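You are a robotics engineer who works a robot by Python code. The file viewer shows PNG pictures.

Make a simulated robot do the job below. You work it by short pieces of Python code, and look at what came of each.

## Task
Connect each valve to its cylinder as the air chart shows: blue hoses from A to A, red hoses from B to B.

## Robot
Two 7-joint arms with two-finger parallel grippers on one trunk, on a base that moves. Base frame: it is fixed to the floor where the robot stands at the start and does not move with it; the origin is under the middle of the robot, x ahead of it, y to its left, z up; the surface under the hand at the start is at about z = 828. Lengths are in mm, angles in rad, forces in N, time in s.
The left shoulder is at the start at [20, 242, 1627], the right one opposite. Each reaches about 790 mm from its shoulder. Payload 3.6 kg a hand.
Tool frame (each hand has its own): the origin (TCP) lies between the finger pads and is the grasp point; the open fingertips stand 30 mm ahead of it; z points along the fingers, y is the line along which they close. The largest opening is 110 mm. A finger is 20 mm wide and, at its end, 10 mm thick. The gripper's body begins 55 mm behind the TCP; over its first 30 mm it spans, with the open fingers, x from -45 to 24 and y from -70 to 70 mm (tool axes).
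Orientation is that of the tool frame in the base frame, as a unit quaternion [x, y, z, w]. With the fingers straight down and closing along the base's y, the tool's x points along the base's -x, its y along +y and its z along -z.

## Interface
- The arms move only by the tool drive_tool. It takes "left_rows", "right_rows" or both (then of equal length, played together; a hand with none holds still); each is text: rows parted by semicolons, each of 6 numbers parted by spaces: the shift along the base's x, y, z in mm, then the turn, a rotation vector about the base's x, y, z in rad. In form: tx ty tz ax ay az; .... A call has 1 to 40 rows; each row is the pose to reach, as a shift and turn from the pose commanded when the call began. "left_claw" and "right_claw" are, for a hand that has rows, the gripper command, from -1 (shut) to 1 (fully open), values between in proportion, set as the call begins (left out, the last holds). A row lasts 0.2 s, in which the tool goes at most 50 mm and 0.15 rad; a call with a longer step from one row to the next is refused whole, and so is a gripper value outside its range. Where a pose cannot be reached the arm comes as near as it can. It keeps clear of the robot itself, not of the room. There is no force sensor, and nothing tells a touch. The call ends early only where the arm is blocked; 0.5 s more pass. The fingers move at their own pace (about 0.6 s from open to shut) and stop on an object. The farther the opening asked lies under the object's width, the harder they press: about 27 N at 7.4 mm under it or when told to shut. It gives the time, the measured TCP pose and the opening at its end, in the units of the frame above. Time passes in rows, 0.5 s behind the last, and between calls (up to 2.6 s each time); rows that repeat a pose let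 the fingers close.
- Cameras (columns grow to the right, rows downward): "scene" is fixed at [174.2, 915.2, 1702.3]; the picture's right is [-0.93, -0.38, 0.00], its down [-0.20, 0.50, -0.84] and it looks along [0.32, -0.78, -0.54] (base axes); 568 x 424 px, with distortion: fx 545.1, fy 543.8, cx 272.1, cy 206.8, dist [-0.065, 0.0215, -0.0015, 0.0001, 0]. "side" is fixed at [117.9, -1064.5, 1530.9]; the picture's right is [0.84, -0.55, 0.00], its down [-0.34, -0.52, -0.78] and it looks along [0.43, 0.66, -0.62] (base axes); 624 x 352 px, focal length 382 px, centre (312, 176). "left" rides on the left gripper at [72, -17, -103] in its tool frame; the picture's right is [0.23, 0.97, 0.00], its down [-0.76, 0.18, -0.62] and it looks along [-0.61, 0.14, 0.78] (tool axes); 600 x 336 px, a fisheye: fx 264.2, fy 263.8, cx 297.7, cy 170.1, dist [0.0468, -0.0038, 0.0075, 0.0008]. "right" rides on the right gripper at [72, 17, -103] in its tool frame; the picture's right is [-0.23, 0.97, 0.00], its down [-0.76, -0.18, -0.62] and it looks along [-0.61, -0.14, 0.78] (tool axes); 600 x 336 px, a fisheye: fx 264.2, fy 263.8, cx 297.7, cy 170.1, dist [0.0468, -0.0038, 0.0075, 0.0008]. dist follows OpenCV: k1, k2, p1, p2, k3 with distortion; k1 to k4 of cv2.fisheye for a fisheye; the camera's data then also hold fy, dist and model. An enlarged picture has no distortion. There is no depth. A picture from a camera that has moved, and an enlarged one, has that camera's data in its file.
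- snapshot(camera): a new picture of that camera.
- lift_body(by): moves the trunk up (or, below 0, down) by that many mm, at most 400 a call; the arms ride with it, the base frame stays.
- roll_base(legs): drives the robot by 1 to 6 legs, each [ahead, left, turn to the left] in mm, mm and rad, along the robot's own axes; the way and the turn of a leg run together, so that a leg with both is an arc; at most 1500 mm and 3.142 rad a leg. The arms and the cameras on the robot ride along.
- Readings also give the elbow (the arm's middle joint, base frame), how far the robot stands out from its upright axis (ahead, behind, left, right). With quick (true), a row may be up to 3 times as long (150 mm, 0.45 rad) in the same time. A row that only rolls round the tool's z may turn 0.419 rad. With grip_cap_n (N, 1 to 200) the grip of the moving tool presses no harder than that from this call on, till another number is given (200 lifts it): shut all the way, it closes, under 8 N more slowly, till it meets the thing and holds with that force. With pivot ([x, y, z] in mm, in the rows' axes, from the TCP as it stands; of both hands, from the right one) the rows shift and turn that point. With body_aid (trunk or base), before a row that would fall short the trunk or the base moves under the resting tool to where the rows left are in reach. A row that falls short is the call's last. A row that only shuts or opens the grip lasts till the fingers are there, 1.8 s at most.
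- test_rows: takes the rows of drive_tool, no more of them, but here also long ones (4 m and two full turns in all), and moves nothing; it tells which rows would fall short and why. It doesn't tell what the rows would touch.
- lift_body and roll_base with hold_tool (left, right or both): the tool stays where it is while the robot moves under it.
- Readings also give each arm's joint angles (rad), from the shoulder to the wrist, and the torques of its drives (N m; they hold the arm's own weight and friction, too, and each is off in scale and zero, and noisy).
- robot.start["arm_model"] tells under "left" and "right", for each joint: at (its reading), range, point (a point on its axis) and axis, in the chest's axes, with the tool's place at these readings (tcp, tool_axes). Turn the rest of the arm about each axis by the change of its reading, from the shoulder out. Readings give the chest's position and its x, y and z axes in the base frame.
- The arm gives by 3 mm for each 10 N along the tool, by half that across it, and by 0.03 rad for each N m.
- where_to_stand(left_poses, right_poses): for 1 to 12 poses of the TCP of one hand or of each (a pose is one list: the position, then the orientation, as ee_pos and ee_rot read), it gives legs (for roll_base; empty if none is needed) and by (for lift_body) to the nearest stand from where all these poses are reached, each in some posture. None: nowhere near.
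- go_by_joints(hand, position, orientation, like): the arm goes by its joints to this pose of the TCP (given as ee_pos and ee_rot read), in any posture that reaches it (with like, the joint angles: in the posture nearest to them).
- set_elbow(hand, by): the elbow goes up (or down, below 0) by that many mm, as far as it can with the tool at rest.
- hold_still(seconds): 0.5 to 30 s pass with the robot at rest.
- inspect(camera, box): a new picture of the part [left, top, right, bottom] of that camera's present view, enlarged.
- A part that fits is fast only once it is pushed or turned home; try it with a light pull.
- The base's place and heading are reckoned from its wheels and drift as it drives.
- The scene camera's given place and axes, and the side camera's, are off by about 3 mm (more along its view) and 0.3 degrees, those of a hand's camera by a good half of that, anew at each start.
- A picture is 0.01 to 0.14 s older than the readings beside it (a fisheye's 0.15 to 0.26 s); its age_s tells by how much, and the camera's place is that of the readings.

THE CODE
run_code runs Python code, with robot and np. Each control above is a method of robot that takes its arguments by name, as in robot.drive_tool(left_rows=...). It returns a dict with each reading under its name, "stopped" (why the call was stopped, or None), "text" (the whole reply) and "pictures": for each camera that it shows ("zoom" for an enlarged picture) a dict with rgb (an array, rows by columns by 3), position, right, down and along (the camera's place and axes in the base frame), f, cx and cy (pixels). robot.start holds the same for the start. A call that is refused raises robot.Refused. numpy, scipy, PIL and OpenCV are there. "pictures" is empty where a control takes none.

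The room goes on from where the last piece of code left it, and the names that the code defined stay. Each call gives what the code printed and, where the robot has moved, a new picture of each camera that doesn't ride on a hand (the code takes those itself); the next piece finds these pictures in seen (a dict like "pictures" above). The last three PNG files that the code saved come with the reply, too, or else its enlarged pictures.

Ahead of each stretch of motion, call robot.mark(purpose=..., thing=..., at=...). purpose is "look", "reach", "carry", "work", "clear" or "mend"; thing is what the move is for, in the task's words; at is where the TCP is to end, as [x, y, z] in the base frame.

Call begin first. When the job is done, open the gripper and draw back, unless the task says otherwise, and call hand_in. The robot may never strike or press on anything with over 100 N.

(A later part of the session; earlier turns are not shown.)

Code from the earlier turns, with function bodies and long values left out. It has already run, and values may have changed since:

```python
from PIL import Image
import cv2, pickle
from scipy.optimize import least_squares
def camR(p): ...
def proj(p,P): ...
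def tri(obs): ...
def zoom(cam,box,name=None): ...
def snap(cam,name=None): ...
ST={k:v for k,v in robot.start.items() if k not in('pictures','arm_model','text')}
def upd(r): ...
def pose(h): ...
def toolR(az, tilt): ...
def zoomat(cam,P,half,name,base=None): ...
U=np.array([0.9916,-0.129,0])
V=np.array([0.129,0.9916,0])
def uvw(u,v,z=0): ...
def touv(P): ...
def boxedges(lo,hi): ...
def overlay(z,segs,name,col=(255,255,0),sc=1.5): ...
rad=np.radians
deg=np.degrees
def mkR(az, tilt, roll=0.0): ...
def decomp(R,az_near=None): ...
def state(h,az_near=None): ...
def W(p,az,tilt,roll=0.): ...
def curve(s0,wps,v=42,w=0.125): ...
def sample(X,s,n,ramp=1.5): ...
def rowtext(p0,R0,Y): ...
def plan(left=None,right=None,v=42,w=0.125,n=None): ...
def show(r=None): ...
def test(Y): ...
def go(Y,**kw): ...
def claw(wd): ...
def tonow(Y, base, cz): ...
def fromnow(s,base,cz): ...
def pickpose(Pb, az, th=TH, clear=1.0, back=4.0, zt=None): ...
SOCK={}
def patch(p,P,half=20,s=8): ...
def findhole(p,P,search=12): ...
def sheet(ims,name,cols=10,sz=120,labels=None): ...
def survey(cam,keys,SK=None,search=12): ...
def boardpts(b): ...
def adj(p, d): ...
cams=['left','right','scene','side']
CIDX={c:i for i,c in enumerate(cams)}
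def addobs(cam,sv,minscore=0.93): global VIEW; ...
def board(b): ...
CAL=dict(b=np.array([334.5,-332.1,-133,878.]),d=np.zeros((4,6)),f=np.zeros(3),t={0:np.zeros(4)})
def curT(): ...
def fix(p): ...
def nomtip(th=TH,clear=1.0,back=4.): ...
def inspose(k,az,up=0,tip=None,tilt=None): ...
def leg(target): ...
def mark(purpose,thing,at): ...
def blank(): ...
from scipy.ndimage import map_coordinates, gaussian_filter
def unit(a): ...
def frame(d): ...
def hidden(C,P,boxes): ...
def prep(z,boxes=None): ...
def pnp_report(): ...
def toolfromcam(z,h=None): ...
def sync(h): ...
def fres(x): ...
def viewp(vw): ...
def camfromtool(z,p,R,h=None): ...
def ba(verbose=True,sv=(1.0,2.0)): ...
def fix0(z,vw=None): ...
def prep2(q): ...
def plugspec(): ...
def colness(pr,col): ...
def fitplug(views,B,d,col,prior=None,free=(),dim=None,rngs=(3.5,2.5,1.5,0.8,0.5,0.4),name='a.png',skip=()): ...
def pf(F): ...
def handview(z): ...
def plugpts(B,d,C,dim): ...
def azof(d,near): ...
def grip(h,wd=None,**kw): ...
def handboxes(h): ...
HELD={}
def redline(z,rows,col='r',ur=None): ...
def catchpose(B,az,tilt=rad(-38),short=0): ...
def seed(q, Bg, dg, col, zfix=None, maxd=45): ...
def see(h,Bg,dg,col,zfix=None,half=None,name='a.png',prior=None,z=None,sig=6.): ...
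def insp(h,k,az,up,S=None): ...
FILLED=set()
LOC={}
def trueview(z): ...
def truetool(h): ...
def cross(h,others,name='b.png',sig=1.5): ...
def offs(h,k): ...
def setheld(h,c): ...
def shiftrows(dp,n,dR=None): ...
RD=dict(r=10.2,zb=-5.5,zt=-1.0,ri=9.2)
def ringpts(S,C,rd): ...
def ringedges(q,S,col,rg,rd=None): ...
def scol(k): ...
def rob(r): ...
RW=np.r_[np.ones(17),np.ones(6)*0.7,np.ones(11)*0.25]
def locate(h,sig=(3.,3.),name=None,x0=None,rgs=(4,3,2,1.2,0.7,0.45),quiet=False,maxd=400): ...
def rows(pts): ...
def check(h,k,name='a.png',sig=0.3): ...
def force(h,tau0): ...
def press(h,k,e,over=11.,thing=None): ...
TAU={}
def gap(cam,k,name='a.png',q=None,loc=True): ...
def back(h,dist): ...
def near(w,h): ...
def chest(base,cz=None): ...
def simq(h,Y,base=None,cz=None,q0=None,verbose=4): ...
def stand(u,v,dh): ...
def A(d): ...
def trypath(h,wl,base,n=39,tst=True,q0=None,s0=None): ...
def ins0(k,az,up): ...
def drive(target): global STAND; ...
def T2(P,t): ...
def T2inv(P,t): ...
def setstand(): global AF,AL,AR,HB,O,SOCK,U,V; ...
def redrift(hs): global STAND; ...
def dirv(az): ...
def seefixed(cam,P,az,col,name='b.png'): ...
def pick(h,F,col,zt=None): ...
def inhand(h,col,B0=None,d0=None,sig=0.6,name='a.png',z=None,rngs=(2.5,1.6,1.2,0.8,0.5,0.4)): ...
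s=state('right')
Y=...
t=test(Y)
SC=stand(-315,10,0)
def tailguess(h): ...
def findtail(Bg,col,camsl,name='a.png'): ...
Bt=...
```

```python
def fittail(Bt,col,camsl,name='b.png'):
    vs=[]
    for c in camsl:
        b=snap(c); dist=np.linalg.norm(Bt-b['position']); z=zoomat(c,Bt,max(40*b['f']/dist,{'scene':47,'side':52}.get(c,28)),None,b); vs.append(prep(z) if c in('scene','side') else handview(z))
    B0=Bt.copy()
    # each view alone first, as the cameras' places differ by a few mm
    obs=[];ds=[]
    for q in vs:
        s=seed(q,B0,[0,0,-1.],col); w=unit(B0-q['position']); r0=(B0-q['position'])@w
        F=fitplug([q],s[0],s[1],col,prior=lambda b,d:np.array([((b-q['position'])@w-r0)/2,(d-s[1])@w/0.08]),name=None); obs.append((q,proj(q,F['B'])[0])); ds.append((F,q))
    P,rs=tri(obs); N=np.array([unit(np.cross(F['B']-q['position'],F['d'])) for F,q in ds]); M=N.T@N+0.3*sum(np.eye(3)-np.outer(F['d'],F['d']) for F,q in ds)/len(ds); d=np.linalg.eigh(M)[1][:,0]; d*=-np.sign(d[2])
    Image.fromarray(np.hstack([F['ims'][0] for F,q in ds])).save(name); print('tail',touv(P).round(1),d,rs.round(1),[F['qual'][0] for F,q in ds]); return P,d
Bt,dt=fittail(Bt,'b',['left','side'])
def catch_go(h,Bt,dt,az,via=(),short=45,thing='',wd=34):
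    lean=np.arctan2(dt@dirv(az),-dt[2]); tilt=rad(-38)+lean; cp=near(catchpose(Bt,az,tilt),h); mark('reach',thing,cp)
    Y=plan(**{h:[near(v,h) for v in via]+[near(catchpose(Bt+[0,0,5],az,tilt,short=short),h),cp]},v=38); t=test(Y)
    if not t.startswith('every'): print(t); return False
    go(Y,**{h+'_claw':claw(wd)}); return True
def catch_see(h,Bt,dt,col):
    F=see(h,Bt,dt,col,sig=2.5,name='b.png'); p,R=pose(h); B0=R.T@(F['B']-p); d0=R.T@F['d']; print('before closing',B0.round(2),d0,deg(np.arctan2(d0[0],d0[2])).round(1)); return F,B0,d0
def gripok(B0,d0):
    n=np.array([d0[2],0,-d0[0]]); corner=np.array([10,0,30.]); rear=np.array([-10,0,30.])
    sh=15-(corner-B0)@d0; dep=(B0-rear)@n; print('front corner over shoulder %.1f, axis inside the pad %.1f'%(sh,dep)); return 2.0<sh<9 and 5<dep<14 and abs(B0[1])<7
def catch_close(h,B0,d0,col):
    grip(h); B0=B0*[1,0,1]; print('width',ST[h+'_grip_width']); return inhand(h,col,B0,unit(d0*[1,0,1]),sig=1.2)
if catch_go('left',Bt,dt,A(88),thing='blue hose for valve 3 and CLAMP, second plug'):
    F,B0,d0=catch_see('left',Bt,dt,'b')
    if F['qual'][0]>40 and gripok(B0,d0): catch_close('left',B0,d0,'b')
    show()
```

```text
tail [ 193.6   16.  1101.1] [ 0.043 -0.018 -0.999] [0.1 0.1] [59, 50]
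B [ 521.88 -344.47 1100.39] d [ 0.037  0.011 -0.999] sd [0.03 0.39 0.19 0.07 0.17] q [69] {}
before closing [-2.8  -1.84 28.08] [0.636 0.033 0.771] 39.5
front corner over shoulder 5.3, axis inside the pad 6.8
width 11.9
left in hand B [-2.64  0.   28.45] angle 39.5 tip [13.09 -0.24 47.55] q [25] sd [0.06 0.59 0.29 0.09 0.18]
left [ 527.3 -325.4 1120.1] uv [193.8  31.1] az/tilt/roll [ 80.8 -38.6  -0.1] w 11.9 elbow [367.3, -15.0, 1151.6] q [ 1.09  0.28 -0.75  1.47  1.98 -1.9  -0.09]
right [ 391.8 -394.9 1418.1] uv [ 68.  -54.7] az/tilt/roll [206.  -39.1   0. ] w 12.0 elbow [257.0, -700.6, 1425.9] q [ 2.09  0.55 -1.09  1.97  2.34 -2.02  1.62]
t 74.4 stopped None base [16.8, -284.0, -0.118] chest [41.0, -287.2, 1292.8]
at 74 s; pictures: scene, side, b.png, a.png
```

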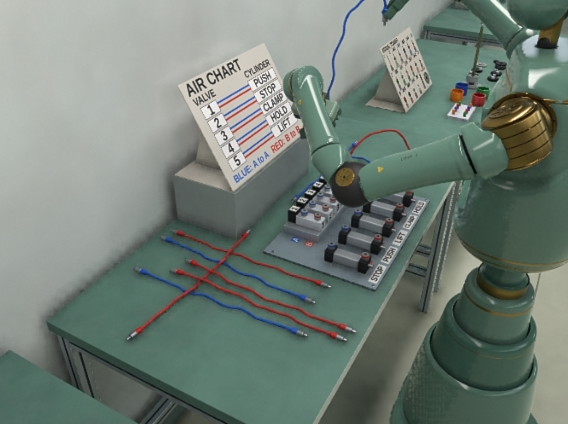

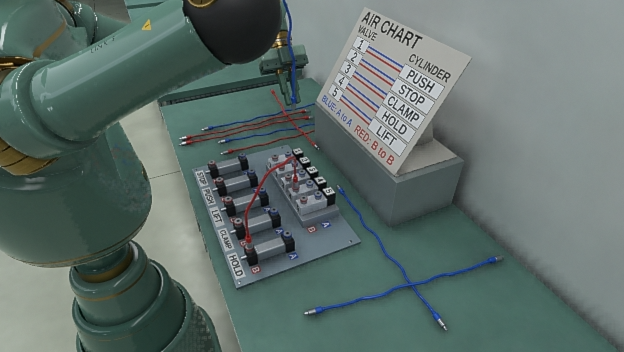

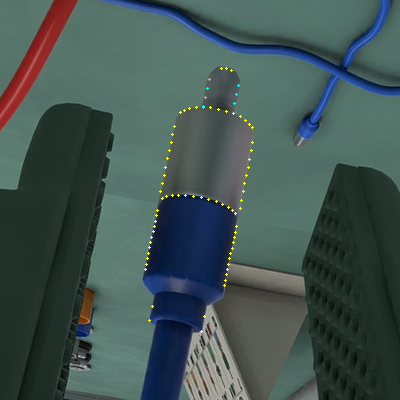

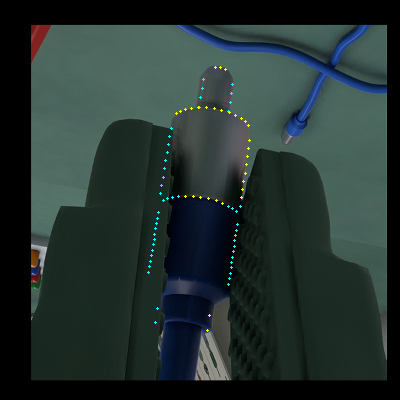

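```python
from scipy.interpolate import BSpline
ARCH={}; HL=392.
def arch0(a,b,n=41):
    Pa,Pb=SOCK[a]+[0,0,35],SOCK[b]+[0,0,35]; t=np.linspace(0,1,n)[:,None]; best=None
    for hh in np.arange(60,320,2.):
        P=(1-t)**3*Pa+3*t*(1-t)**2*(Pa+[0,0,hh])+3*t*t*(1-t)*(Pb+[0,0,hh])+t**3*Pb; L=np.linalg.norm(np.diff(P,axis=0),axis=1).sum()
        if best is None or abs(L-HL)<best[0]: best=(abs(L-HL),P)
    P=best[1]; s=np.r_[0,np.cumsum(np.linalg.norm(np.diff(P,axis=0),axis=1))]
    return np.stack([np.interp(np.linspace(0,s[-1],n),s,P[:,i]) for i in range(3)],1)
def boardviews(cs=('scene','side','left','right')):
    vs=[]; c0=uvw(100,0,960)
    for c in cs:
        if c in('scene','side'): z=zoomat(c,c0,{'scene':120,'side':150}[c],None); q=fix(z)
        else: z=snap(c); q=adj(camfromtool(z,*pose(c)),CAL['d'][CIDX[c]])
        im=np.asarray(z['rgb']).astype(np.float32); q['dt']={col:cv2.distanceTransform((colness(im,col)<(45 if col=='r' else 42)).astype(np.uint8),cv2.DIST_L2,5) for col in 'rb'}; vs.append(q)
    return vs
def tracearch(a,b,vs,init=None):
    col=scol(a); P0=arch0(a,b); n=len(P0); t=np.linspace(0,1,n); kn=np.r_[[0]*3,np.linspace(0,1,9),[1]*3]; Bm=BSpline.design_matrix(t,kn,3).toarray(); best=None
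    ax=unit((SOCK[b]-SOCK[a])*[1,1,0]); nr=np.array([-ax[1],ax[0],0]); hgt=np.maximum(P0[:,2]-P0[[0,-1],2].mean(),0)
    inits=[P0+np.outer(hgt**1.5/hgt.max()**0.5*np.sin(l),nr)-np.outer(hgt*(1-np.cos(l))*0.7,[0,0,1]) for l in(0,0.35,-0.35,0.75,-0.75)]
    if (a,b) in ARCH: inits=[T2(ARCH[(a,b)],curT())]+inits
    bx=handboxes('left')+handboxes('right')
    for Pi in inits:
        x=np.linalg.lstsq(Bm,Pi,rcond=None)[0].ravel(); vis=[~hidden(q['position'],Pi,bx) for q in vs]
        def res(x,cl):
            P=Bm@x.reshape(-1,3); r=[]
            for q,vv in zip(vs,vis):
                uv=proj(q,P); dt=q['dt'][col]; ins=(uv[:,0]>0)&(uv[:,1]>0)&(uv[:,0]<dt.shape[1]-1)&(uv[:,1]<dt.shape[0]-1)
                e=map_coordinates(dt,[uv[:,1],uv[:,0]],order=1,mode='nearest')*np.linalg.norm(P-q['position'],axis=1)/q['f']; e=np.where(ins,e,cl); r.append(vv*cl*np.tanh(e/cl)/3)
            D1=np.diff(P,axis=0); r+=[(np.linalg.norm(D1,axis=1)-HL/(n-1))*1.0,np.diff(D1,axis=0).ravel()*0.5,(P[0]-P0[0]),(P[-1]-P0[-1]),D1[0,:2],D1[-1,:2]]
            return np.concatenate(r)
        for cl in(25,8): so=least_squares(res,x,args=(cl,),max_nfev=12,diff_step=3e-4); x=so.x
        if best is None or so.cost<best[0]: best=(so.cost,Bm@x.reshape(-1,3))
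    ARCH[(a,b)]=T2inv(best[1],curT()); return best[1]
def showarches(vs,name='a.png'):
    ims=[]
    for q in vs:
        im=np.asarray(q['rgb']).astype(np.uint8).copy()
        for k,P in ARCH.items():
            for u in proj(q,T2(P,curT())[::2]):
                if np.abs(u).max()<5000: cv2.circle(im,tuple(np.round(u).astype(int).tolist()),1,(255,255,0),-1)
        ims.append(cv2.resize(im,(int(im.shape[1]*336/im.shape[0]),336),interpolation=cv2.INTER_AREA))
    Image.fromarray(np.hstack(ims[:2])).save(name)
def clearance(h,Y,only=None):
    # least distance from the hand's boxes to each arch along the rows
    bx=[((-10,-24,-55),(10,24,30)),((-24,-54,-95),(24,54,-55)),((-45,-25,-100),(-24,25,-60)),((-38,-38,-190),(38,38,-95)),((55,-35 if h=='left' else 0,-135),(100,0 if h=='left' else 35,-95))]; out={}
    for k,P in ARCH.items():
        P=T2(P,curT()); P=np.r_[P,[SOCK[k[0]]+[0,0,17],SOCK[k[1]]+[0,0,17]]]; m=[]
        for y in np.atleast_2d(Y):
            Q=(P-y[:3])@mkR(*y[3:]); ds=[]
            for lo,hi in bx:
                d=np.maximum(np.array(lo)-Q,Q-np.array(hi)); ds.append((np.linalg.norm(np.maximum(d,0),axis=1)+np.minimum(d.max(1),0)).min()-3)
            m.append((min(ds),int(np.argmin(ds))))
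        i=int(np.argmin([a[0] for a in m])); out['%s-%s'%k]='%d(row %d,%s) end %d'%(m[i][0],i,['fing','body','motor','wrist','cam'][m[i][1]],m[-1][0])
    return out
vs=boardviews(); P=tracearch('4B','HOLD_B',vs); print(np.array([touv(p) for p in P[::4]]).round().tolist()); showarches(vs)
azl=A(80); azr=A(172)
def off(w,u=0,v=0,z=0): return np.array(w)+np.r_[u*U+v*V+[0,0,z],0,0,0]
tl=near(insp('left','3A',azl,8),'left'); tr=near(insp('right','CLAMP_A',azr,8),'right')
Y=plan(left=[off(tl,0,45,90),off(tl,0,10,25),tl],right=[near(W(uvw(40,-30,1200),A(192),tr[4]),'right'),off(tr,-45,55,70),off(tr,-15,20,22),tr],v=36); print(len(Y['left']),test(Y))
for h in Y: simq(h,Y[h],verbose=2); print(clearance(h,Y[h]))
print([int(np.linalg.norm(a[:3]-b[:3])) for a,b in zip(Y['left'],Y['right'])])
```

```text
[[168.0, -50.0, 931.0], [164.0, -60.0, 970.0], [155.0, -78.0, 1005.0], [140.0, -103.0, 1031.0], [118.0, -130.0, 1049.0], [88.0, -153.0, 1058.0], [55.0, -170.0, 1051.0], [29.0, -179.0, 1025.0], [10.0, -179.0, 990.0], [-0.0, -176.0, 952.0], [-0.0, -176.0, 911.0]]
17 right hand would fall short: row 12, 13, 14 (row 12: joint 7 at its end (1 is at the shoulder); short by 31.0 mm and 0.052 rad; another posture of the arm reaches the last pose; with body_aid the robot looks for a place from which the rows are in reach)
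  0 [ 1.08  0.28 -0.75  1.46  1.98 -1.9  -0.11] err 0.0 elbow uvz [  -6.  319. 1148.]
  8 [ 0.97  0.24 -0.69  1.21  1.94 -1.9  -0.51] err 0.0 elbow uvz [ -21.  310. 1119.]
  16 [ 0.91  0.09 -0.7   0.98  1.73 -1.71 -0.75] err 0.1 elbow uvz [ -29.  263. 1099.]
  max err 0.1 min elbow bend 0.98 max |j5,j6,j7| [2.01 1.93 0.75]
{'4B-HOLD_B': '47(row 16,fing) end 47'}
  0 [ 2.08  0.56 -1.1   2.01  2.32 -2.01  1.66] err 0.0 elbow uvz [ -24. -374. 1422.]
  8 [ 1.85  0.31 -1.75  2.43  1.67 -2.05  2.74] err 0.0 elbow uvz [  28. -299. 1351.]
  16 [ 0.97  0.5  -1.69  2.09  0.85 -2.06  2.48] err 0.0 elbow uvz [ -47. -355. 1111.]
  max err 7.9 min elbow bend 2.01 max |j5,j6,j7| [2.32 2.83 2.97]
{'4B-HOLD_B': '43(row 16,body) end 43'}
[328, 313, 298, 284, 271, 260, 249, 240, 230, 220, 211, 204, 198, 191, 181, 177, 176]
at 74 s; pictures: scene, side, a.png
```

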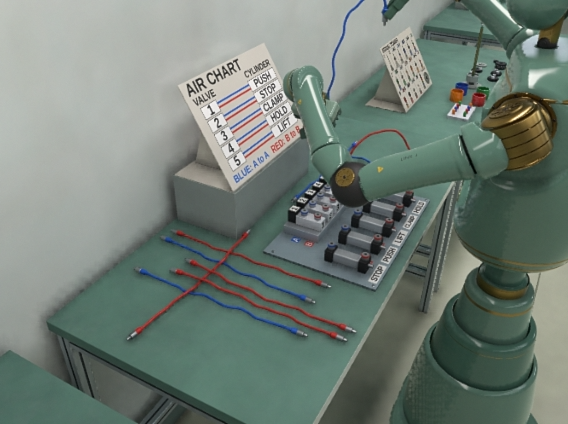

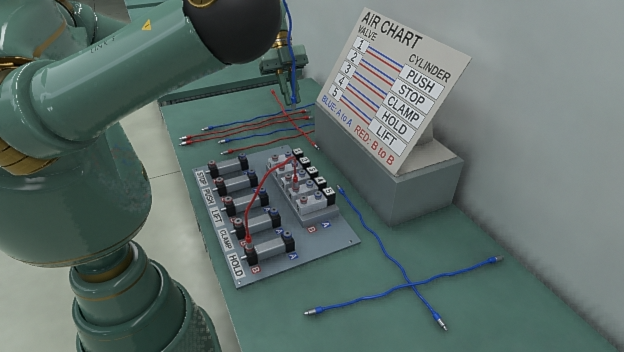

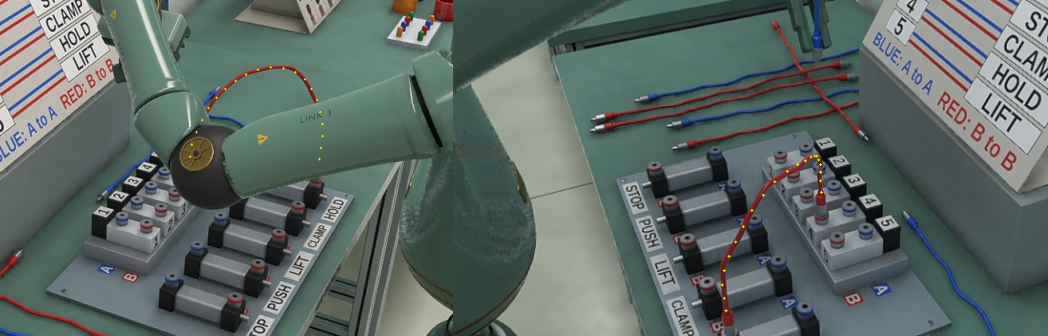

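```python
azr=A(190); tr=near(insp('right','CLAMP_A',azr,8),'right')
Y=plan(left=[off(tl,0,45,90),off(tl,0,10,25),tl],right=[near(W(uvw(65,-55,1200),A(203),tr[4]),'right'),off(tr,-8,25,90),off(tr,-3,6,25),tr],v=36); t=test(Y); print(len(Y['left']),t)
for h in Y: print(clearance(h,Y[h]))
def aim(h,k,others=(),name='a.png'):
    locate(h,x0=LOC.get(h)); F=inhand(h,HELD[h]['col'],sig=1.0,name=None); offs(h,k); return F
def two(name='a.png',hs=('left','right'),half=60):
    ims=[]
    for h in hs:
        p,R=pose(h); z=zoomat(h,p+R@np.array([10,0,46.]),half,None); ims.append(cv2.resize(np.asarray(z['rgb']).astype(np.uint8),(480,480),interpolation=cv2.INTER_AREA))
    Image.fromarray(np.hstack(ims)).save(name)
if t.startswith('every'):
    mark('carry','blue hose to valve 3 A and CLAMP A',tr); go(Y); show()
    aim('left','3A'); aim('right','CLAMP_A'); c1=cross('left',['side'],name=None); c2=cross('right',['side'],name=None); c3=cross('right',['left'],name=None)
    Image.fromarray(np.hstack([c['F']['ims'][1] for c in(c1,c2,c3)])).save('b.png'); two()
```

```text
16 every row is in reach
{'4B-HOLD_B': '47(row 15,fing) end 47'}
{'4B-HOLD_B': '16(row 15,body) end 16'}
left [ 543.5 -338.3  949.9] uv [211.5  20.4] az/tilt/roll [ 72.8 -39.6   0.3] w 11.9 elbow [333.9, -68.6, 1097.3] q [ 0.91  0.1  -0.7   1.    1.74 -1.72 -0.74]
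right [ 388.4 -431.2  929.6] uv [ 69.1 -91.1] az/tilt/roll [183.  -40.4  -0.1] w 12.0 elbow [240.8, -712.7, 1152.0] q [ 1.12  0.62 -1.86  2.17  0.65 -1.65  2.16]
t 78.8 stopped None base [16.8, -284.0, -0.118] chest [41.3, -288.0, 1292.4]
left rings {'2A': 21, '2B': 21, '3A': 23, '3B': 22, '4A': 10, '4B': 23, 'LIFT_A': 23, '5A': 1, 'LIFT_B': 23} corr [ 0.9  0.6 -0.7  0.2  0.2  0.3] sd [0.05 0.07 0.05]
left in hand B [-2.74 -0.03 28.75] angle 39.7 tip [13.09 -0.23 47.78] q [24] sd [0.12 0.55 0.27 0.08 0.17]
left 3A tip-socket xyz [0.64 0.88 9.6 ] toward camera 1.03 sideways -0.35 lean deg [-0.7  0.4]
right rings {'CLAMP_A': 23, 'HOLD_A': 23, 'LIFT_A': 23, '3B': 23, 'PUSH_A': 23, '2B': 23, '3A': 23, '1B': 19, '2A': 23} corr [-0.7 -0.   1.9 -2.1 -0.7  0.4] sd [0.06 0.04 0.04]
right in hand B [-3.2  -0.16 29.47] angle 42.7 tip [13.6  -0.21 47.65] q [28] sd [0.49 0.05 0.23 0.17 0.07]
right CLAMP_A tip-socket xyz [-0.63 -0.3   8.49] toward camera 0.65 sideways 0.27 lean deg [-2.2 -0.1]
left ['side'] B [-2.15  0.05 27.52] angle 38.9 tip [13.4  -0.05 46.77] q [22, 20] sd [0.06 0.12 0.06 0.06 0.1 ]
right ['side'] B [-3.14 -0.17 29.37] angle 42.8 tip [13.68 -0.25 47.53] q [26, 8] sd [0.13 0.04 0.06 0.11 0.06]
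right ['left'] B [-3.23 -0.22 29.48] angle 42.7 tip [13.55 -0.25 47.67] q [26, 47] sd [0.04 0.04 0.02 0.07 0.06]
at 79 s; pictures: scene, side, b.png, a.png
```

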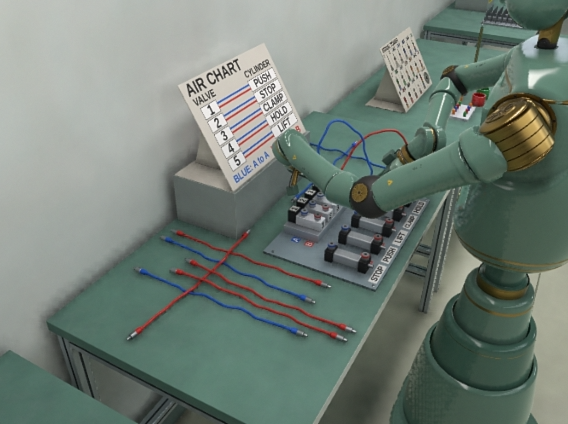

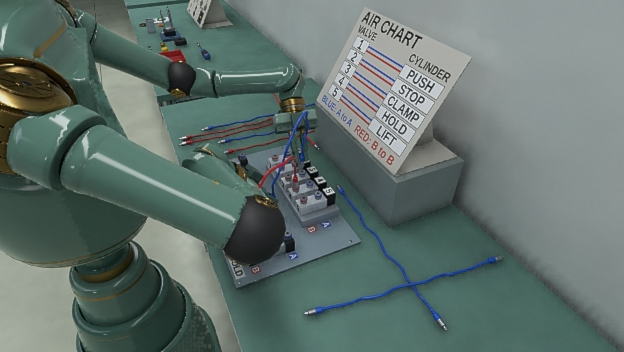

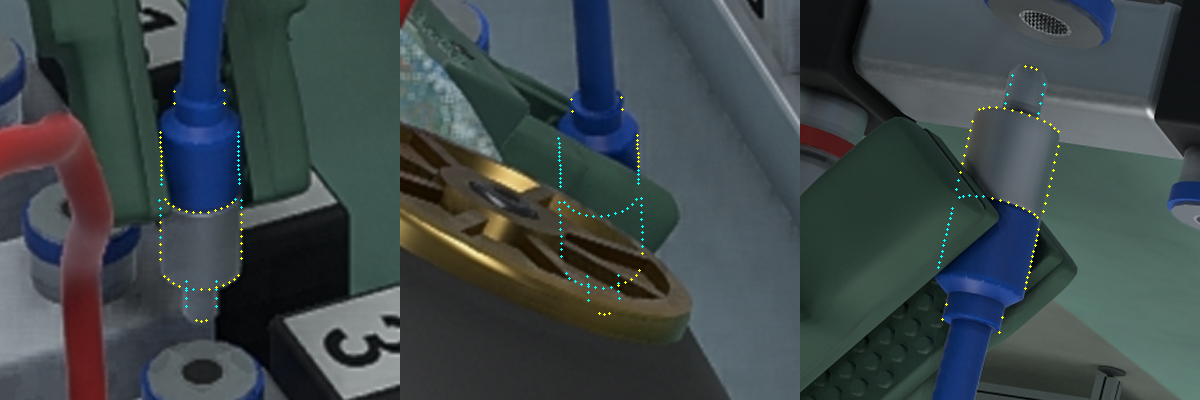

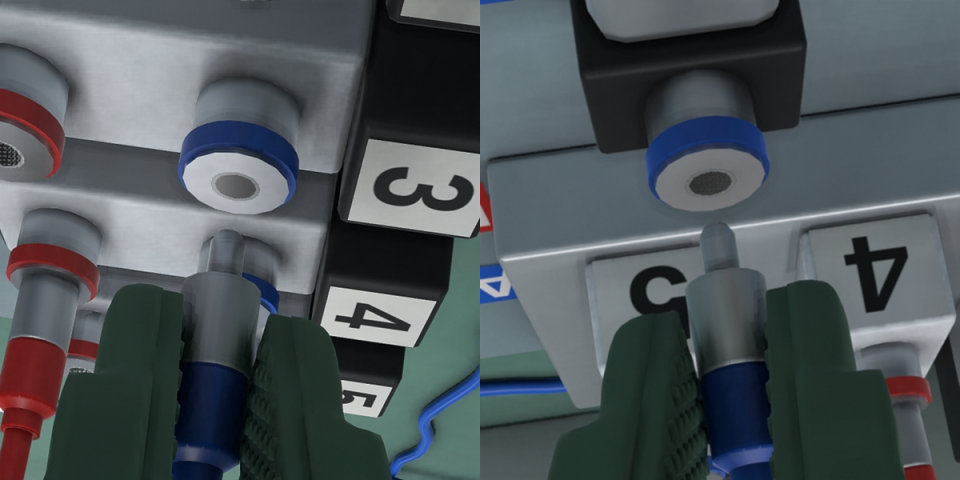

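```python
setheld('right',c3); c1=cross('left',['side','right'],name='b.png'); setheld('left',c1)
def enter(h,k,depth=3.0,thing=None,dtilt=0.):
    e=offs(h,k); mark('work',thing or 'hose plug into '+k,pose(h)[0]-e-[0,0,9.8]); TAU[h]=np.array(ST[h+'_joint torques']); z0=e[2]
    pts=([(-e[0],-e[1],-(z0-2.5)*0.6),(-e[0],-e[1],-(z0-2.5))] if z0>4 else [(-e[0],-e[1],-max(z0-1.5,0))])+[(-e[0],-e[1],-z0-depth)]
    r=upd(robot.drive_tool(**{h+'_rows':rows(pts)})); locate(h,x0=LOC[h],quiet=True); e=offs(h,k); print('force',force(h,TAU[h])[0].round(1)); return e
def home(h,k,e,over=11.):
    dz=e[2]+9.8+over; r=upd(robot.drive_tool(**{h+'_rows':rows([(0,0,-dz*f) for f in(0.25,0.55,0.82,1)])}))
    if r['stopped']: print(r['text'])
    g,F=gap(h,k,name=None); f=force(h,TAU[h])[0]; print('force',f.round(1)); return g,f,F
def pull(h,k,up=14.2):
    r=upd(robot.drive_tool(**{h+'_rows':rows([(0,0,up*f) for f in(0.45,0.85,1)])})); g,F=gap(h,k,name=None); f=force(h,TAU[h])[0]; print('pull force',f.round(1)); return g,f,F
def letgo(h,k,wd=25):
    FILLED.add(k); mark('clear','hose plug in '+k,pose(h)[0]); upd(robot.drive_tool(**{h+'_rows':'0 0 -2.5 0 0 0',h+'_claw':claw(wd)})); HELD.pop(h,None)
e=enter('left','3A',thing='blue hose plug into valve 3 A'); two(hs=('left',),half=45)
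```

```text
left ['side', 'right'] B [-2.21  0.1  27.58] angle 38.6 tip [13.23  0.04 46.92] q [21, 22, 23] sd [0.05 0.06 0.03 0.06 0.08]
left 3A tip-socket xyz [ 1.11  1.43 10.17] toward camera 1.70 sideways -0.64 lean deg [-0.7 -0.8]
left 3A tip-socket xyz [-0.13 -0.43 -2.51] toward camera -0.45 sideways -0.01 lean deg [-0.7 -0.8]
force [ 1.4 -2.7 -3.7]
at 80 s; pictures: scene, side, b.png, a.png
```

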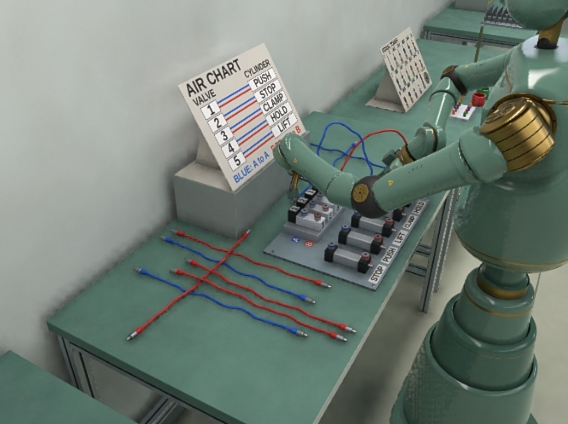

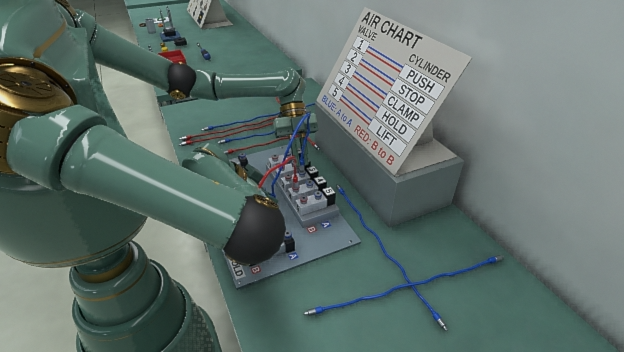

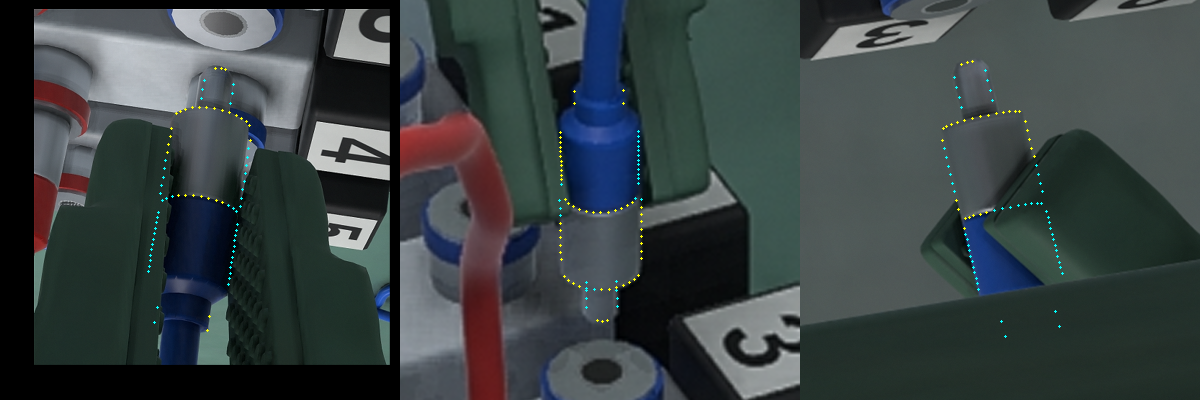

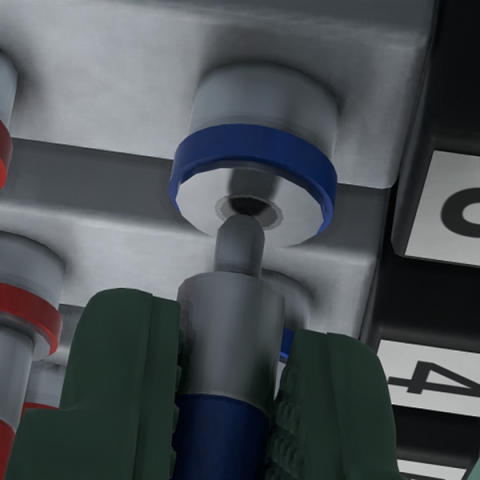

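```python
show(); print(LOC['left'],LOC['left_good']); H0=dict(HELD['left'])
locate('left',name='b.png'); F=inhand('left','b',sig=1.0); e=offs('left','3A'); locate('right'); c1=cross('left',['side','right'],name='c.png')
```

```text
left [ 541.9 -338.1  937.1] uv [209.9  20.4] az/tilt/roll [ 72.8 -39.6   0.3] w 11.9 elbow [333.7, -68.2, 1097.5] q [ 0.9   0.09 -0.7   0.96  1.73 -1.69 -0.78]
right [ 388.7 -430.9  929.5] uv [ 69.4 -90.8] az/tilt/roll [183.  -40.4  -0.1] w 12.0 elbow [240.8, -712.7, 1152.0] q [ 1.12  0.62 -1.86  2.17  0.65 -1.64  2.16]
t 80.2 stopped None base [16.8, -284.0, -0.118] chest [41.1, -287.8, 1292.4]
[ 1.74   1.318  1.217  0.454 -1.158 -0.125] {'2A': 14, '2B': 19, '3A': 5, '3B': 19, '4A': 0, 'LIFT_A': 19, '4B': 16, '5A': 0, 'LIFT_B': 16}
left rings {'2A': 14, '2B': 19, '3A': 5, '3B': 19, '4A': 0, 'LIFT_A': 19, '4B': 15, '5A': 0, 'LIFT_B': 16} corr [ 1.7  1.3  1.2  0.5 -1.1 -0.1] sd [0.05 0.09 0.08]
left in hand B [-2.59 -0.07 28.4 ] angle 39.2 tip [13.06 -0.23 47.58] q [24] sd [0.11 0.54 0.26 0.08 0.18]
left 3A tip-socket xyz [-0.55 -0.88 -2.91] toward camera -1.00 sideways 0.27 lean deg [-0.8 -0.1]
right rings {'CLAMP_A': 23, 'HOLD_A': 23, 'LIFT_A': 23, '3B': 23, 'PUSH_A': 23, '2B': 23, '3A': 23, '1B': 19, '2A': 23} corr [-0.9  0.   1.5 -1.9 -0.9  0.3] sd [0.06 0.04 0.04]
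left ['side', 'right'] B [-2.06  0.43 27.51] angle 39.6 tip [13.71  0.41 46.58] q [14, 6, 15] sd [0.07 0.05 0.04 0.08 0.11]
at 80 s; pictures: b.png, a.png, c.png
```

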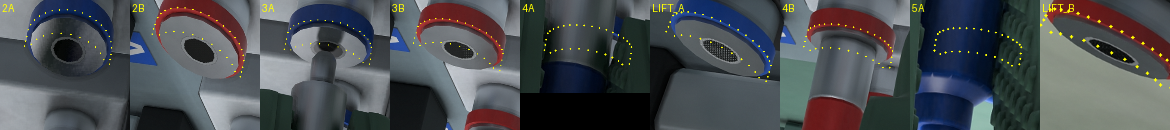

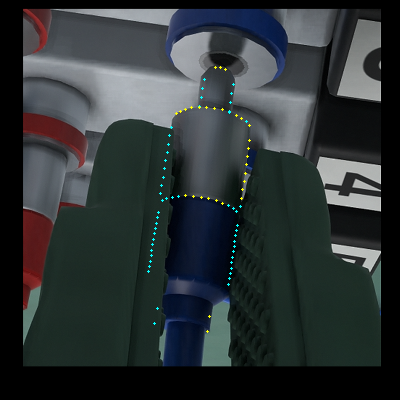

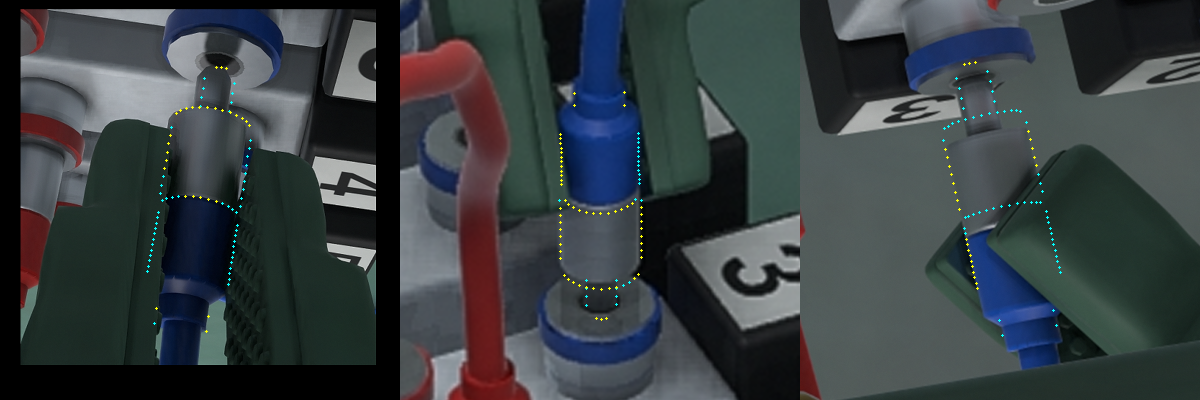

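```python
def ringviews(h,maxd=400):
    q0=handview(snap(h)); bx=list(q0['boxes']); C=q0['position']; qs={}; zs=[]
    for hh in HELD:
        p,R=pose(hh); H=HELD[hh]; Rp=R@np.stack([np.cross([0,1,0],H['d']),[0,1,0],H['d']],1)
        bx+=[(p+R@H['B'],Rp,np.array([-7,-7,-20.]),np.array([7,7,15.5])),(p+R@H['B'],Rp,np.array([-3.3,-3.3,-60.]),np.array([3.3,3.3,25]))]
    for k in sorted(SOCK,key=lambda k:np.linalg.norm(SOCK[k]-C)):
        S=SOCK[k]; dist=np.linalg.norm(S-C)
        if dist>maxd or dist<60 or (C[2]-S[2])/dist<0.12 or hidden(C,ringpts(S,C,RD)[0],bx).mean()>0.5: continue
        u,v=proj(q0,S)[0]
        if not(8<u<592 and 10<v<328) or np.hypot(u-298,v-170)>280: continue
        q=None
        for qq in zs:
            a=proj(qq,S+np.array([[14,14,2],[14,-14,-9],[-14,14,-9],[-14,-14,2]]))
            if a.min()>0 and a.max()<599: q=qq;break
        if q is None:
            hx=max(30,24*264/dist); uu=np.clip(u,hx,600-hx); vv=np.clip(v,hx,336-hx); q=handview(zoom(h,[uu-hx,vv-hx,uu+hx,vv+hx])); q['boxes']=bx; zs.append(q)
        qs[k]=q
        if len(qs)>=9: break
    return qs
def ringfit(qs,x,sig,rgs):
    for rg in rgs:
        M={k:ringedges(adj(q,x),SOCK[k],scol(k),rg) for k,q in qs.items()}; PP={k:ringpts(SOCK[k],adj(q,x)['position'],RD)[0] for k,q in qs.items()}
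        def raw(x): return [((proj(adj(qs[k],x),PP[k])-m[0])*m[1]).sum(1)/m[3] for k,m in M.items()]
        def res(x):
            r=np.concatenate([e*m[2]*RW for e,m in zip(raw(x),M.values())])/(0.08*max(1,4*rg-1))
            return np.r_[rob(r) if rg<1.5 else np.sign(r)*np.sqrt(2*(np.sqrt(1+r*r)-1)),x/np.repeat(sig,3)]
        so=least_squares(res,x,max_nfev=15); x=so.x
    good={k:int(((np.abs(e)<0.15)&(m[2]>0))[:23].sum()) for (k,m),e in zip(M.items(),raw(x))}; top=sum(int(((np.abs(e)<0.35)&(m[2]>0))[23:].sum()) for m,e in zip(M.values(),raw(x)))
    return x,good,sum(good.values())+top,so,M,PP,top/max(1,11*len(qs))
def locate(h,sig=(3.,3.),name=None,x0=None,rgs=(4,3,2,1.2,0.7,0.45),quiet=False,maxd=400):
    qs=ringviews(h,maxd); x=np.zeros(6) if x0 is None else np.array(x0)
    if not qs: print(h,'NO SOCKETS SEEN'); LOC[h]=x; return x
    M0=camR(next(iter(qs.values()))); C=[ringfit(qs,x,sig,rgs)]
    if C[0][6]<0.6 or C[0][2]<0.75*34*len(qs):
        for dz in(3,-3,6): C.append(ringfit(qs,x+np.r_[M0@[0,0,dz],0,0,0],sig,rgs))
    x,good,score,so,M,PP,top=max(C,key=lambda c:c[2]); LOC[h]=x; LOC[h+'_good']=good
    if not quiet or top<0.5: print(h,'rings',good,'top %.2f'%top,'corr',x.round(1),'sd',np.sqrt(np.diag(np.linalg.inv(so.jac.T@so.jac)))[:3].round(2))
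    if name:
        ims=[]
        for k,q in qs.items():
            q=adj(q,x); im=np.asarray(q['rgb']).astype(np.uint8).copy()
            for u in proj(q,PP[k]): cv2.circle(im,tuple(np.round(u).astype(int).tolist()),2,(255,255,0),-1)
            c=proj(q,SOCK[k])[0]; kk=130/(30*M[k][3]); ims.append(cv2.warpAffine(im,np.array([[kk,0,65-kk*c[0]],[0,kk,65-kk*c[1]]]),(130,130),flags=cv2.INTER_AREA))
        sheet(ims,name,cols=9,sz=130,labels=list(qs))
    return x
HELD['left']=H0; HELD['left']['z']=zoomat('left',SOCK['3A']+[0,0,15],48,None)
locate('left',name='b.png'); e=offs('left','3A'); c1=cross('left',['side','right'],name='c.png')
```

```text
left rings {'2A': 23, '2B': 22, '3A': 23, '3B': 22, 'LIFT_A': 23, '4B': 18, 'LIFT_B': 23, 'CLAMP_A': 23, 'CLAMP_B': 23} top 0.86 corr [ 1.   5.1  0.3  0.3 -0.7  0.6] sd [0.03 0.04 0.04]
left 3A tip-socket xyz [-0.13 -0.42  1.48] toward camera -0.44 sideways 0.00 lean deg [-0.7 -0.8]
left ['side', 'right'] B [-2.07  0.31 27.7 ] angle 40.2 tip [13.91  0.41 46.59] q [17, 15, 20] sd [0.06 0.04 0.03 0.06 0.11]
at 80 s; pictures: b.png, c.png
```

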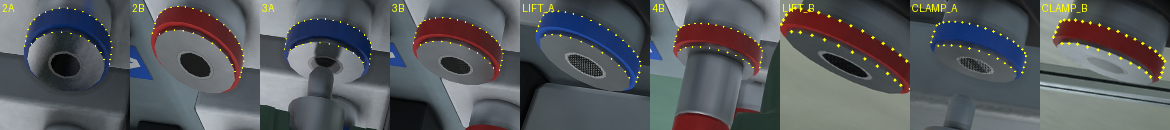

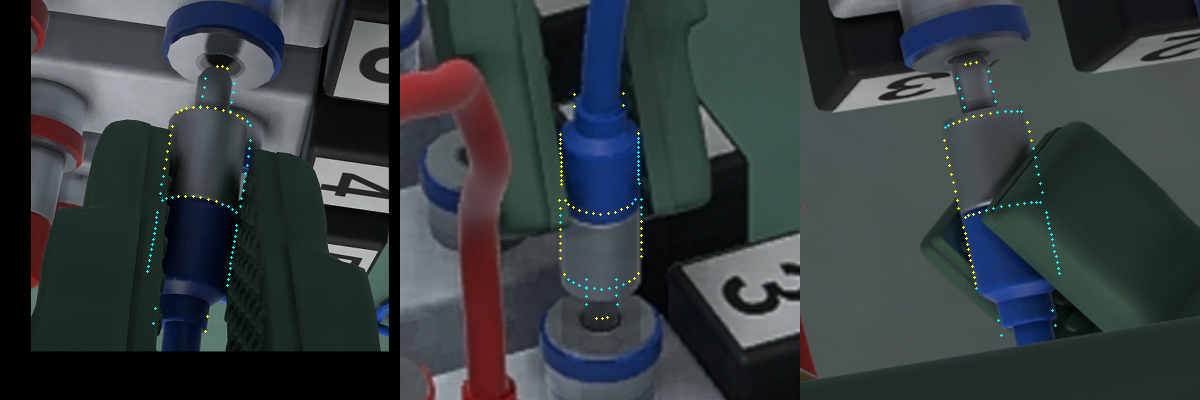

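```python
print([ (c,snap(c)['age_s']) for c in cams])
upd(robot.hold_still(seconds=0.5)); show(); HELD['left']['z']=zoomat('left',SOCK['3A']+[0,0,15],48,None)
locate('left'); locate('right'); e=offs('left','3A'); c1=cross('left',['side','right'],name='c.png'); print(force('left',TAU['left']))
```

```text
[('left', 0.238), ('right', 0.184), ('scene', 0.105), ('side', 0.096)]
left [ 541.8 -338.2  937. ] uv [209.8  20.2] az/tilt/roll [ 72.8 -39.4   0.3] w 11.9 elbow [333.7, -68.2, 1097.5] q [ 0.9   0.09 -0.7   0.96  1.72 -1.69 -0.78]
right [ 388.7 -430.9  929.5] uv [ 69.4 -90.8] az/tilt/roll [183.  -40.4  -0.1] w 12.0 elbow [240.8, -712.7, 1152.0] q [ 1.12  0.62 -1.86  2.17  0.65 -1.64  2.16]
t 80.7 stopped None base [16.8, -284.0, -0.118] chest [41.1, -287.8, 1292.4]
left rings {'2A': 23, '2B': 22, '3A': 23, '3B': 22, 'LIFT_A': 23, '4B': 20, 'LIFT_B': 23, 'CLAMP_A': 23, 'CLAMP_B': 23} top 0.86 corr [ 1.9  1.7  0.6 -2.9 -0.2  0.5] sd [0.03 0.04 0.04]
right rings {'CLAMP_A': 23, 'HOLD_A': 23, 'LIFT_A': 23, '3B': 23, 'PUSH_A': 23, '2B': 23, '3A': 23, '1B': 19, '2A': 23} top 0.86 corr [-1.  -0.   1.5 -2.  -0.6  0.3] sd [0.05 0.04 0.03]
left 3A tip-socket xyz [ 0.3  -0.21 -1.74] toward camera -0.11 sideways -0.35 lean deg [-0.7 -0.8]
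left ['side', 'right'] B [-2.24  0.09 27.63] angle 38.9 tip [13.31  0.02 46.88] q [23, 16, 30] sd [0.05 0.04 0.02 0.06 0.08]
(array([-0.196, -1.23 , -3.277]), array([ 0.05,  0.32, -0.48, -0.01,  0.07,  0.07, -0.06]))
at 81 s; pictures: scene, side, c.png
```

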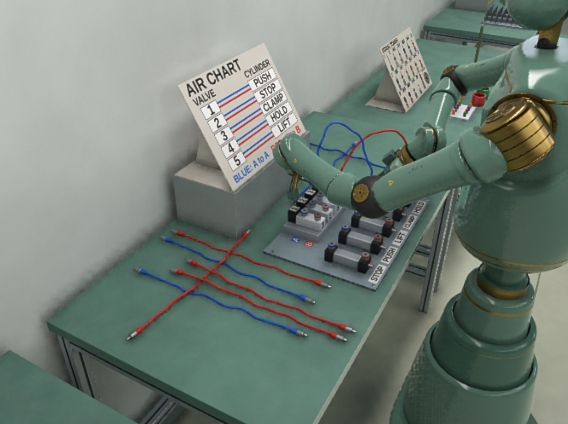

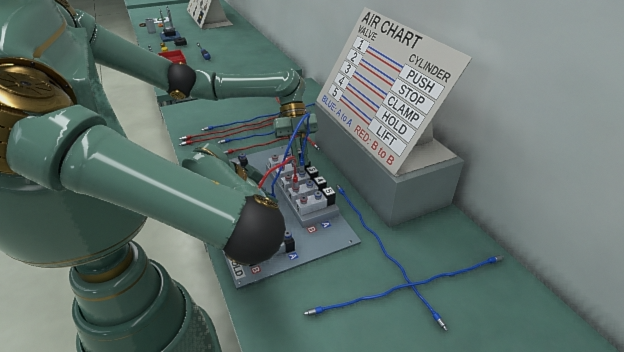

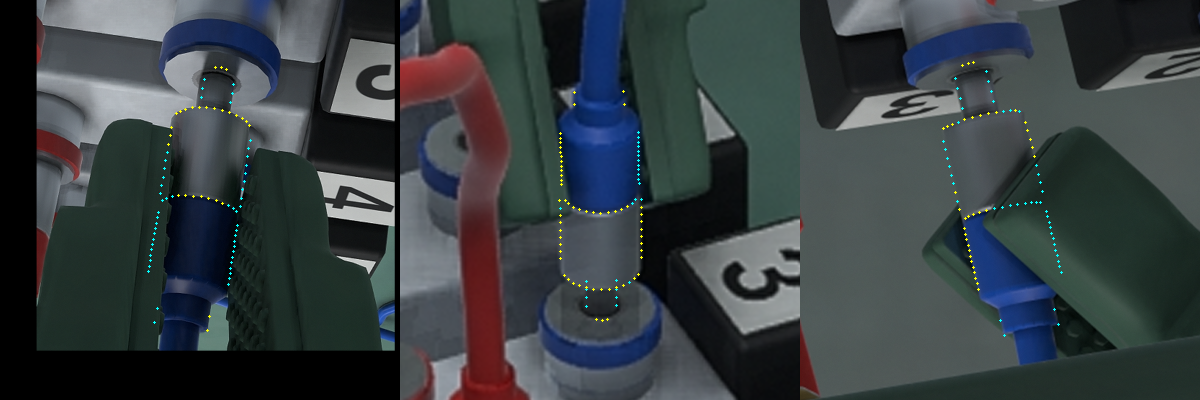

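```python
def sample(X,s,n,ramp=1.5):
    # gentle start, longer ease-out, so that the pictures at the end are fresh
    u=np.linspace(0,n,400); r1=min(ramp,n/3); r2=min(2.6,n*0.6); vel=np.minimum(np.minimum(u/r1,1),((n-u)/r2).clip(0,1)**1.6)
    F=np.r_[0,np.cumsum(vel[1:]+vel[:-1])]; F=np.interp(np.arange(1,n+1.),u,F/F[-1])
    return np.stack([np.interp(F*s[-1],s,X[:,i]) for i in range(6)],1)
def plan(left=None,right=None,v=42,w=0.125,n=None):
    C={h:curve(state(h),wp,v,w) for h,wp in(('left',left),('right',right)) if wp is not None}
    N=n or max(3,int(np.ceil(max(c[1][-1] for c in C.values())+2.4)))
    return {h:sample(*c,N) for h,c in C.items()}
def enter(h,k,depth=3.0,thing=None):
    e=offs(h,k); mark('work',thing or 'hose plug into '+k,pose(h)[0]-e-[0,0,9.8]); TAU[h]=np.array(ST[h+'_joint torques']); z0=e[2]
    pts=([(-e[0],-e[1],-(z0-2.5)*0.6),(-e[0],-e[1],-(z0-2.5))] if z0>4 else [(-e[0],-e[1],-max(z0-1.5,0))])+[(-e[0],-e[1],-z0-depth+0.6),(-e[0],-e[1],-z0-depth)]
    r=upd(robot.drive_tool(**{h+'_rows':rows(pts)})); locate(h,x0=LOC[h],quiet=True); e=offs(h,k); print('force',force(h,TAU[h])[0].round(1)); return e
def home(h,k,e,over=11.):
    dz=e[2]+9.8+over; r=upd(robot.drive_tool(**{h+'_rows':rows([(0,0,-dz*f) for f in(0.25,0.55,0.82,0.97,1)])}))
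    if r['stopped']: print(r['text'])
    g,F=gap(h,k,name=None); f=force(h,TAU[h])[0]; print('force',f.round(1)); return g,f,F
def pull(h,k,up=14.5):
    r=upd(robot.drive_tool(**{h+'_rows':rows([(0,0,up*f) for f in(0.45,0.82,0.98,1)])})); g,F=gap(h,k,name=None); f=force(h,TAU[h])[0]; print('pull force',f.round(1)); return g,f,F
def seat(h,k,e,name='a.png'):
    g,f,F=home(h,k,e); ims=[F['ims'][0]]; ok=False
    if g<0.7 and f[2]<-14:
        g2,f2,F2=pull(h,k); ims.append(F2['ims'][0]); ok=g2<0.8 and f2[2]>3.5
    Image.fromarray(np.hstack(ims)).save(name); print(k,'FAST' if ok else 'NOT SURE'); return ok
if seat('left','3A',e):
    letgo('left','3A'); aim('right','CLAMP_A'); locate('left',x0=LOC['left']); c=cross('right',['left'],name='b.png'); setheld('right',c); e=offs('right','CLAMP_A')
```

```text
left 3A gap -0.47 q [6] sd 0.04
force [  3.9  -4.  -23.4]
left 3A gap -0.02 q [6] sd 0.06
pull force [ 2.5 -0.9  8.9]
3A FAST
right rings {'CLAMP_A': 23, 'HOLD_A': 23, 'LIFT_A': 23, '3B': 23, 'PUSH_A': 23, '2B': 23, '3A': 23, '1B': 19, '2A': 23} top 0.86 corr [-1.2 -1.   1.2 -2.  -0.6  0.4] sd [0.05 0.04 0.03]
right in hand B [-3.25 -0.17 29.57] angle 43.0 tip [13.62 -0.19 47.67] q [28] sd [0.5  0.05 0.24 0.18 0.08]
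right CLAMP_A tip-socket xyz [-0.73 -0.27  8.43] toward camera 0.74 sideways 0.23 lean deg [-2.5 -0. ]
left rings {'2A': 23, '2B': 22, '3A': 23, '3B': 23, '4A': 8, 'LIFT_A': 23, '5A': 9, 'LIFT_B': 23, 'CLAMP_A': 23} top 0.81 corr [ 1.9  1.9 -1.2 -2.5  0.9  0.1] sd [0.03 0.04 0.04]
right ['left'] B [-3.21 -0.18 29.45] angle 42.9 tip [13.65 -0.21 47.58] q [26, 46] sd [0.04 0.04 0.02 0.06 0.06]
right CLAMP_A tip-socket xyz [-0.81 -0.3   8.49] toward camera 0.82 sideways 0.26 lean deg [-2.4 -0.1]
at 85 s; pictures: scene, side, a.png, b.png
```

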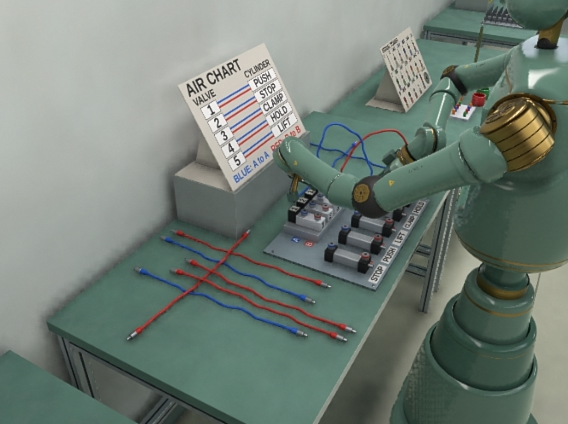

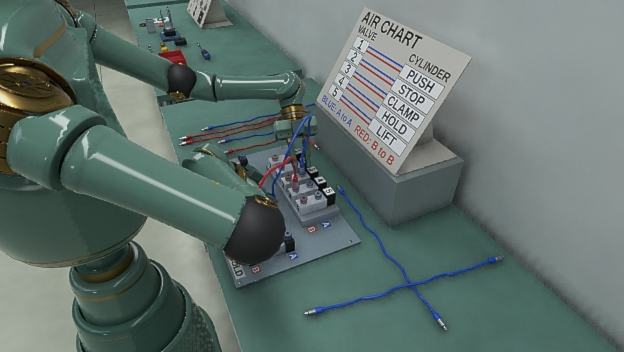

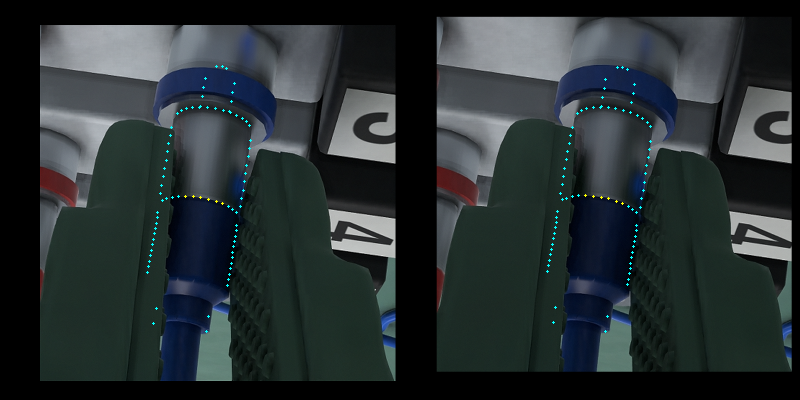

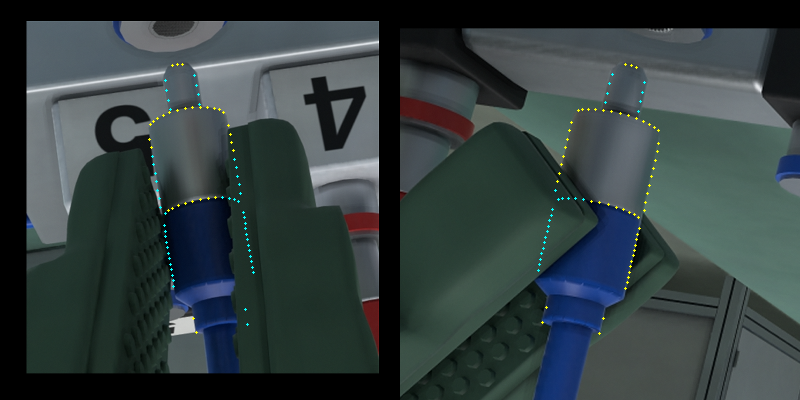

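```python
def enter(h,k,depth=3.0,thing=None):
    e=offs(h,k); mark('work',thing or 'hose plug into '+k,pose(h)[0]-e-[0,0,9.8]); TAU[h]=np.array(ST[h+'_joint torques']); z0=e[2]
    p,R=truetool(h); d=R@HELD[h]['d']; w=np.cross(d,[0,0,-1.]); w=w*(np.linalg.norm(w)>rad(1.3)); arm=R@HELD[h]['tip']
    zs=([(0.6,(z0-2.5)*0.6),(1,z0-2.5)] if z0>4 else [(1,max(z0-1.5,0))])+[(1,z0+depth-0.6),(1,z0+depth)]; out=[]
    for f,z in zs:
        f2=min(1,f*1.4); Rr=cv2.Rodrigues(w*f2)[0]; dp=np.array([-e[0]*f2,-e[1]*f2,-z])+arm-Rr@arm; out.append('%.2f %.2f %.2f %.4f %.4f %.4f'%(*dp,*(w*f2)))
    r=upd(robot.drive_tool(**{h+'_rows':'; '.join(out)})); locate(h,x0=LOC[h],quiet=True); e=offs(h,k); f=force(h,TAU[h])[0]; print('force',f.round(1)); return e
e=enter('right','CLAMP_A',thing='blue hose plug into CLAMP A'); two('b.png',hs=('right',),half=45)
ok=e[2]<-1.2 and np.hypot(*e[:2])<1.3 and seat('right','CLAMP_A',e)
```

```text
right CLAMP_A tip-socket xyz [-0.81 -0.3   8.49] toward camera 0.82 sideways 0.26 lean deg [-2.4 -0.1]
right CLAMP_A tip-socket xyz [-0.08 -0.01 -1.37] toward camera 0.08 sideways 0.01 lean deg [-0.1  0. ]
force [ 0.6  0.3 -3.1]
right CLAMP_A gap -0.28 q [8] sd 0.04
force [  3.4   3.6 -29. ]
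right CLAMP_A gap 0.32 q [9] sd 0.04
pull force [-3.6 -0.2  9.7]
CLAMP_A FAST
at 88 s; pictures: scene, side, b.png, a.png
```

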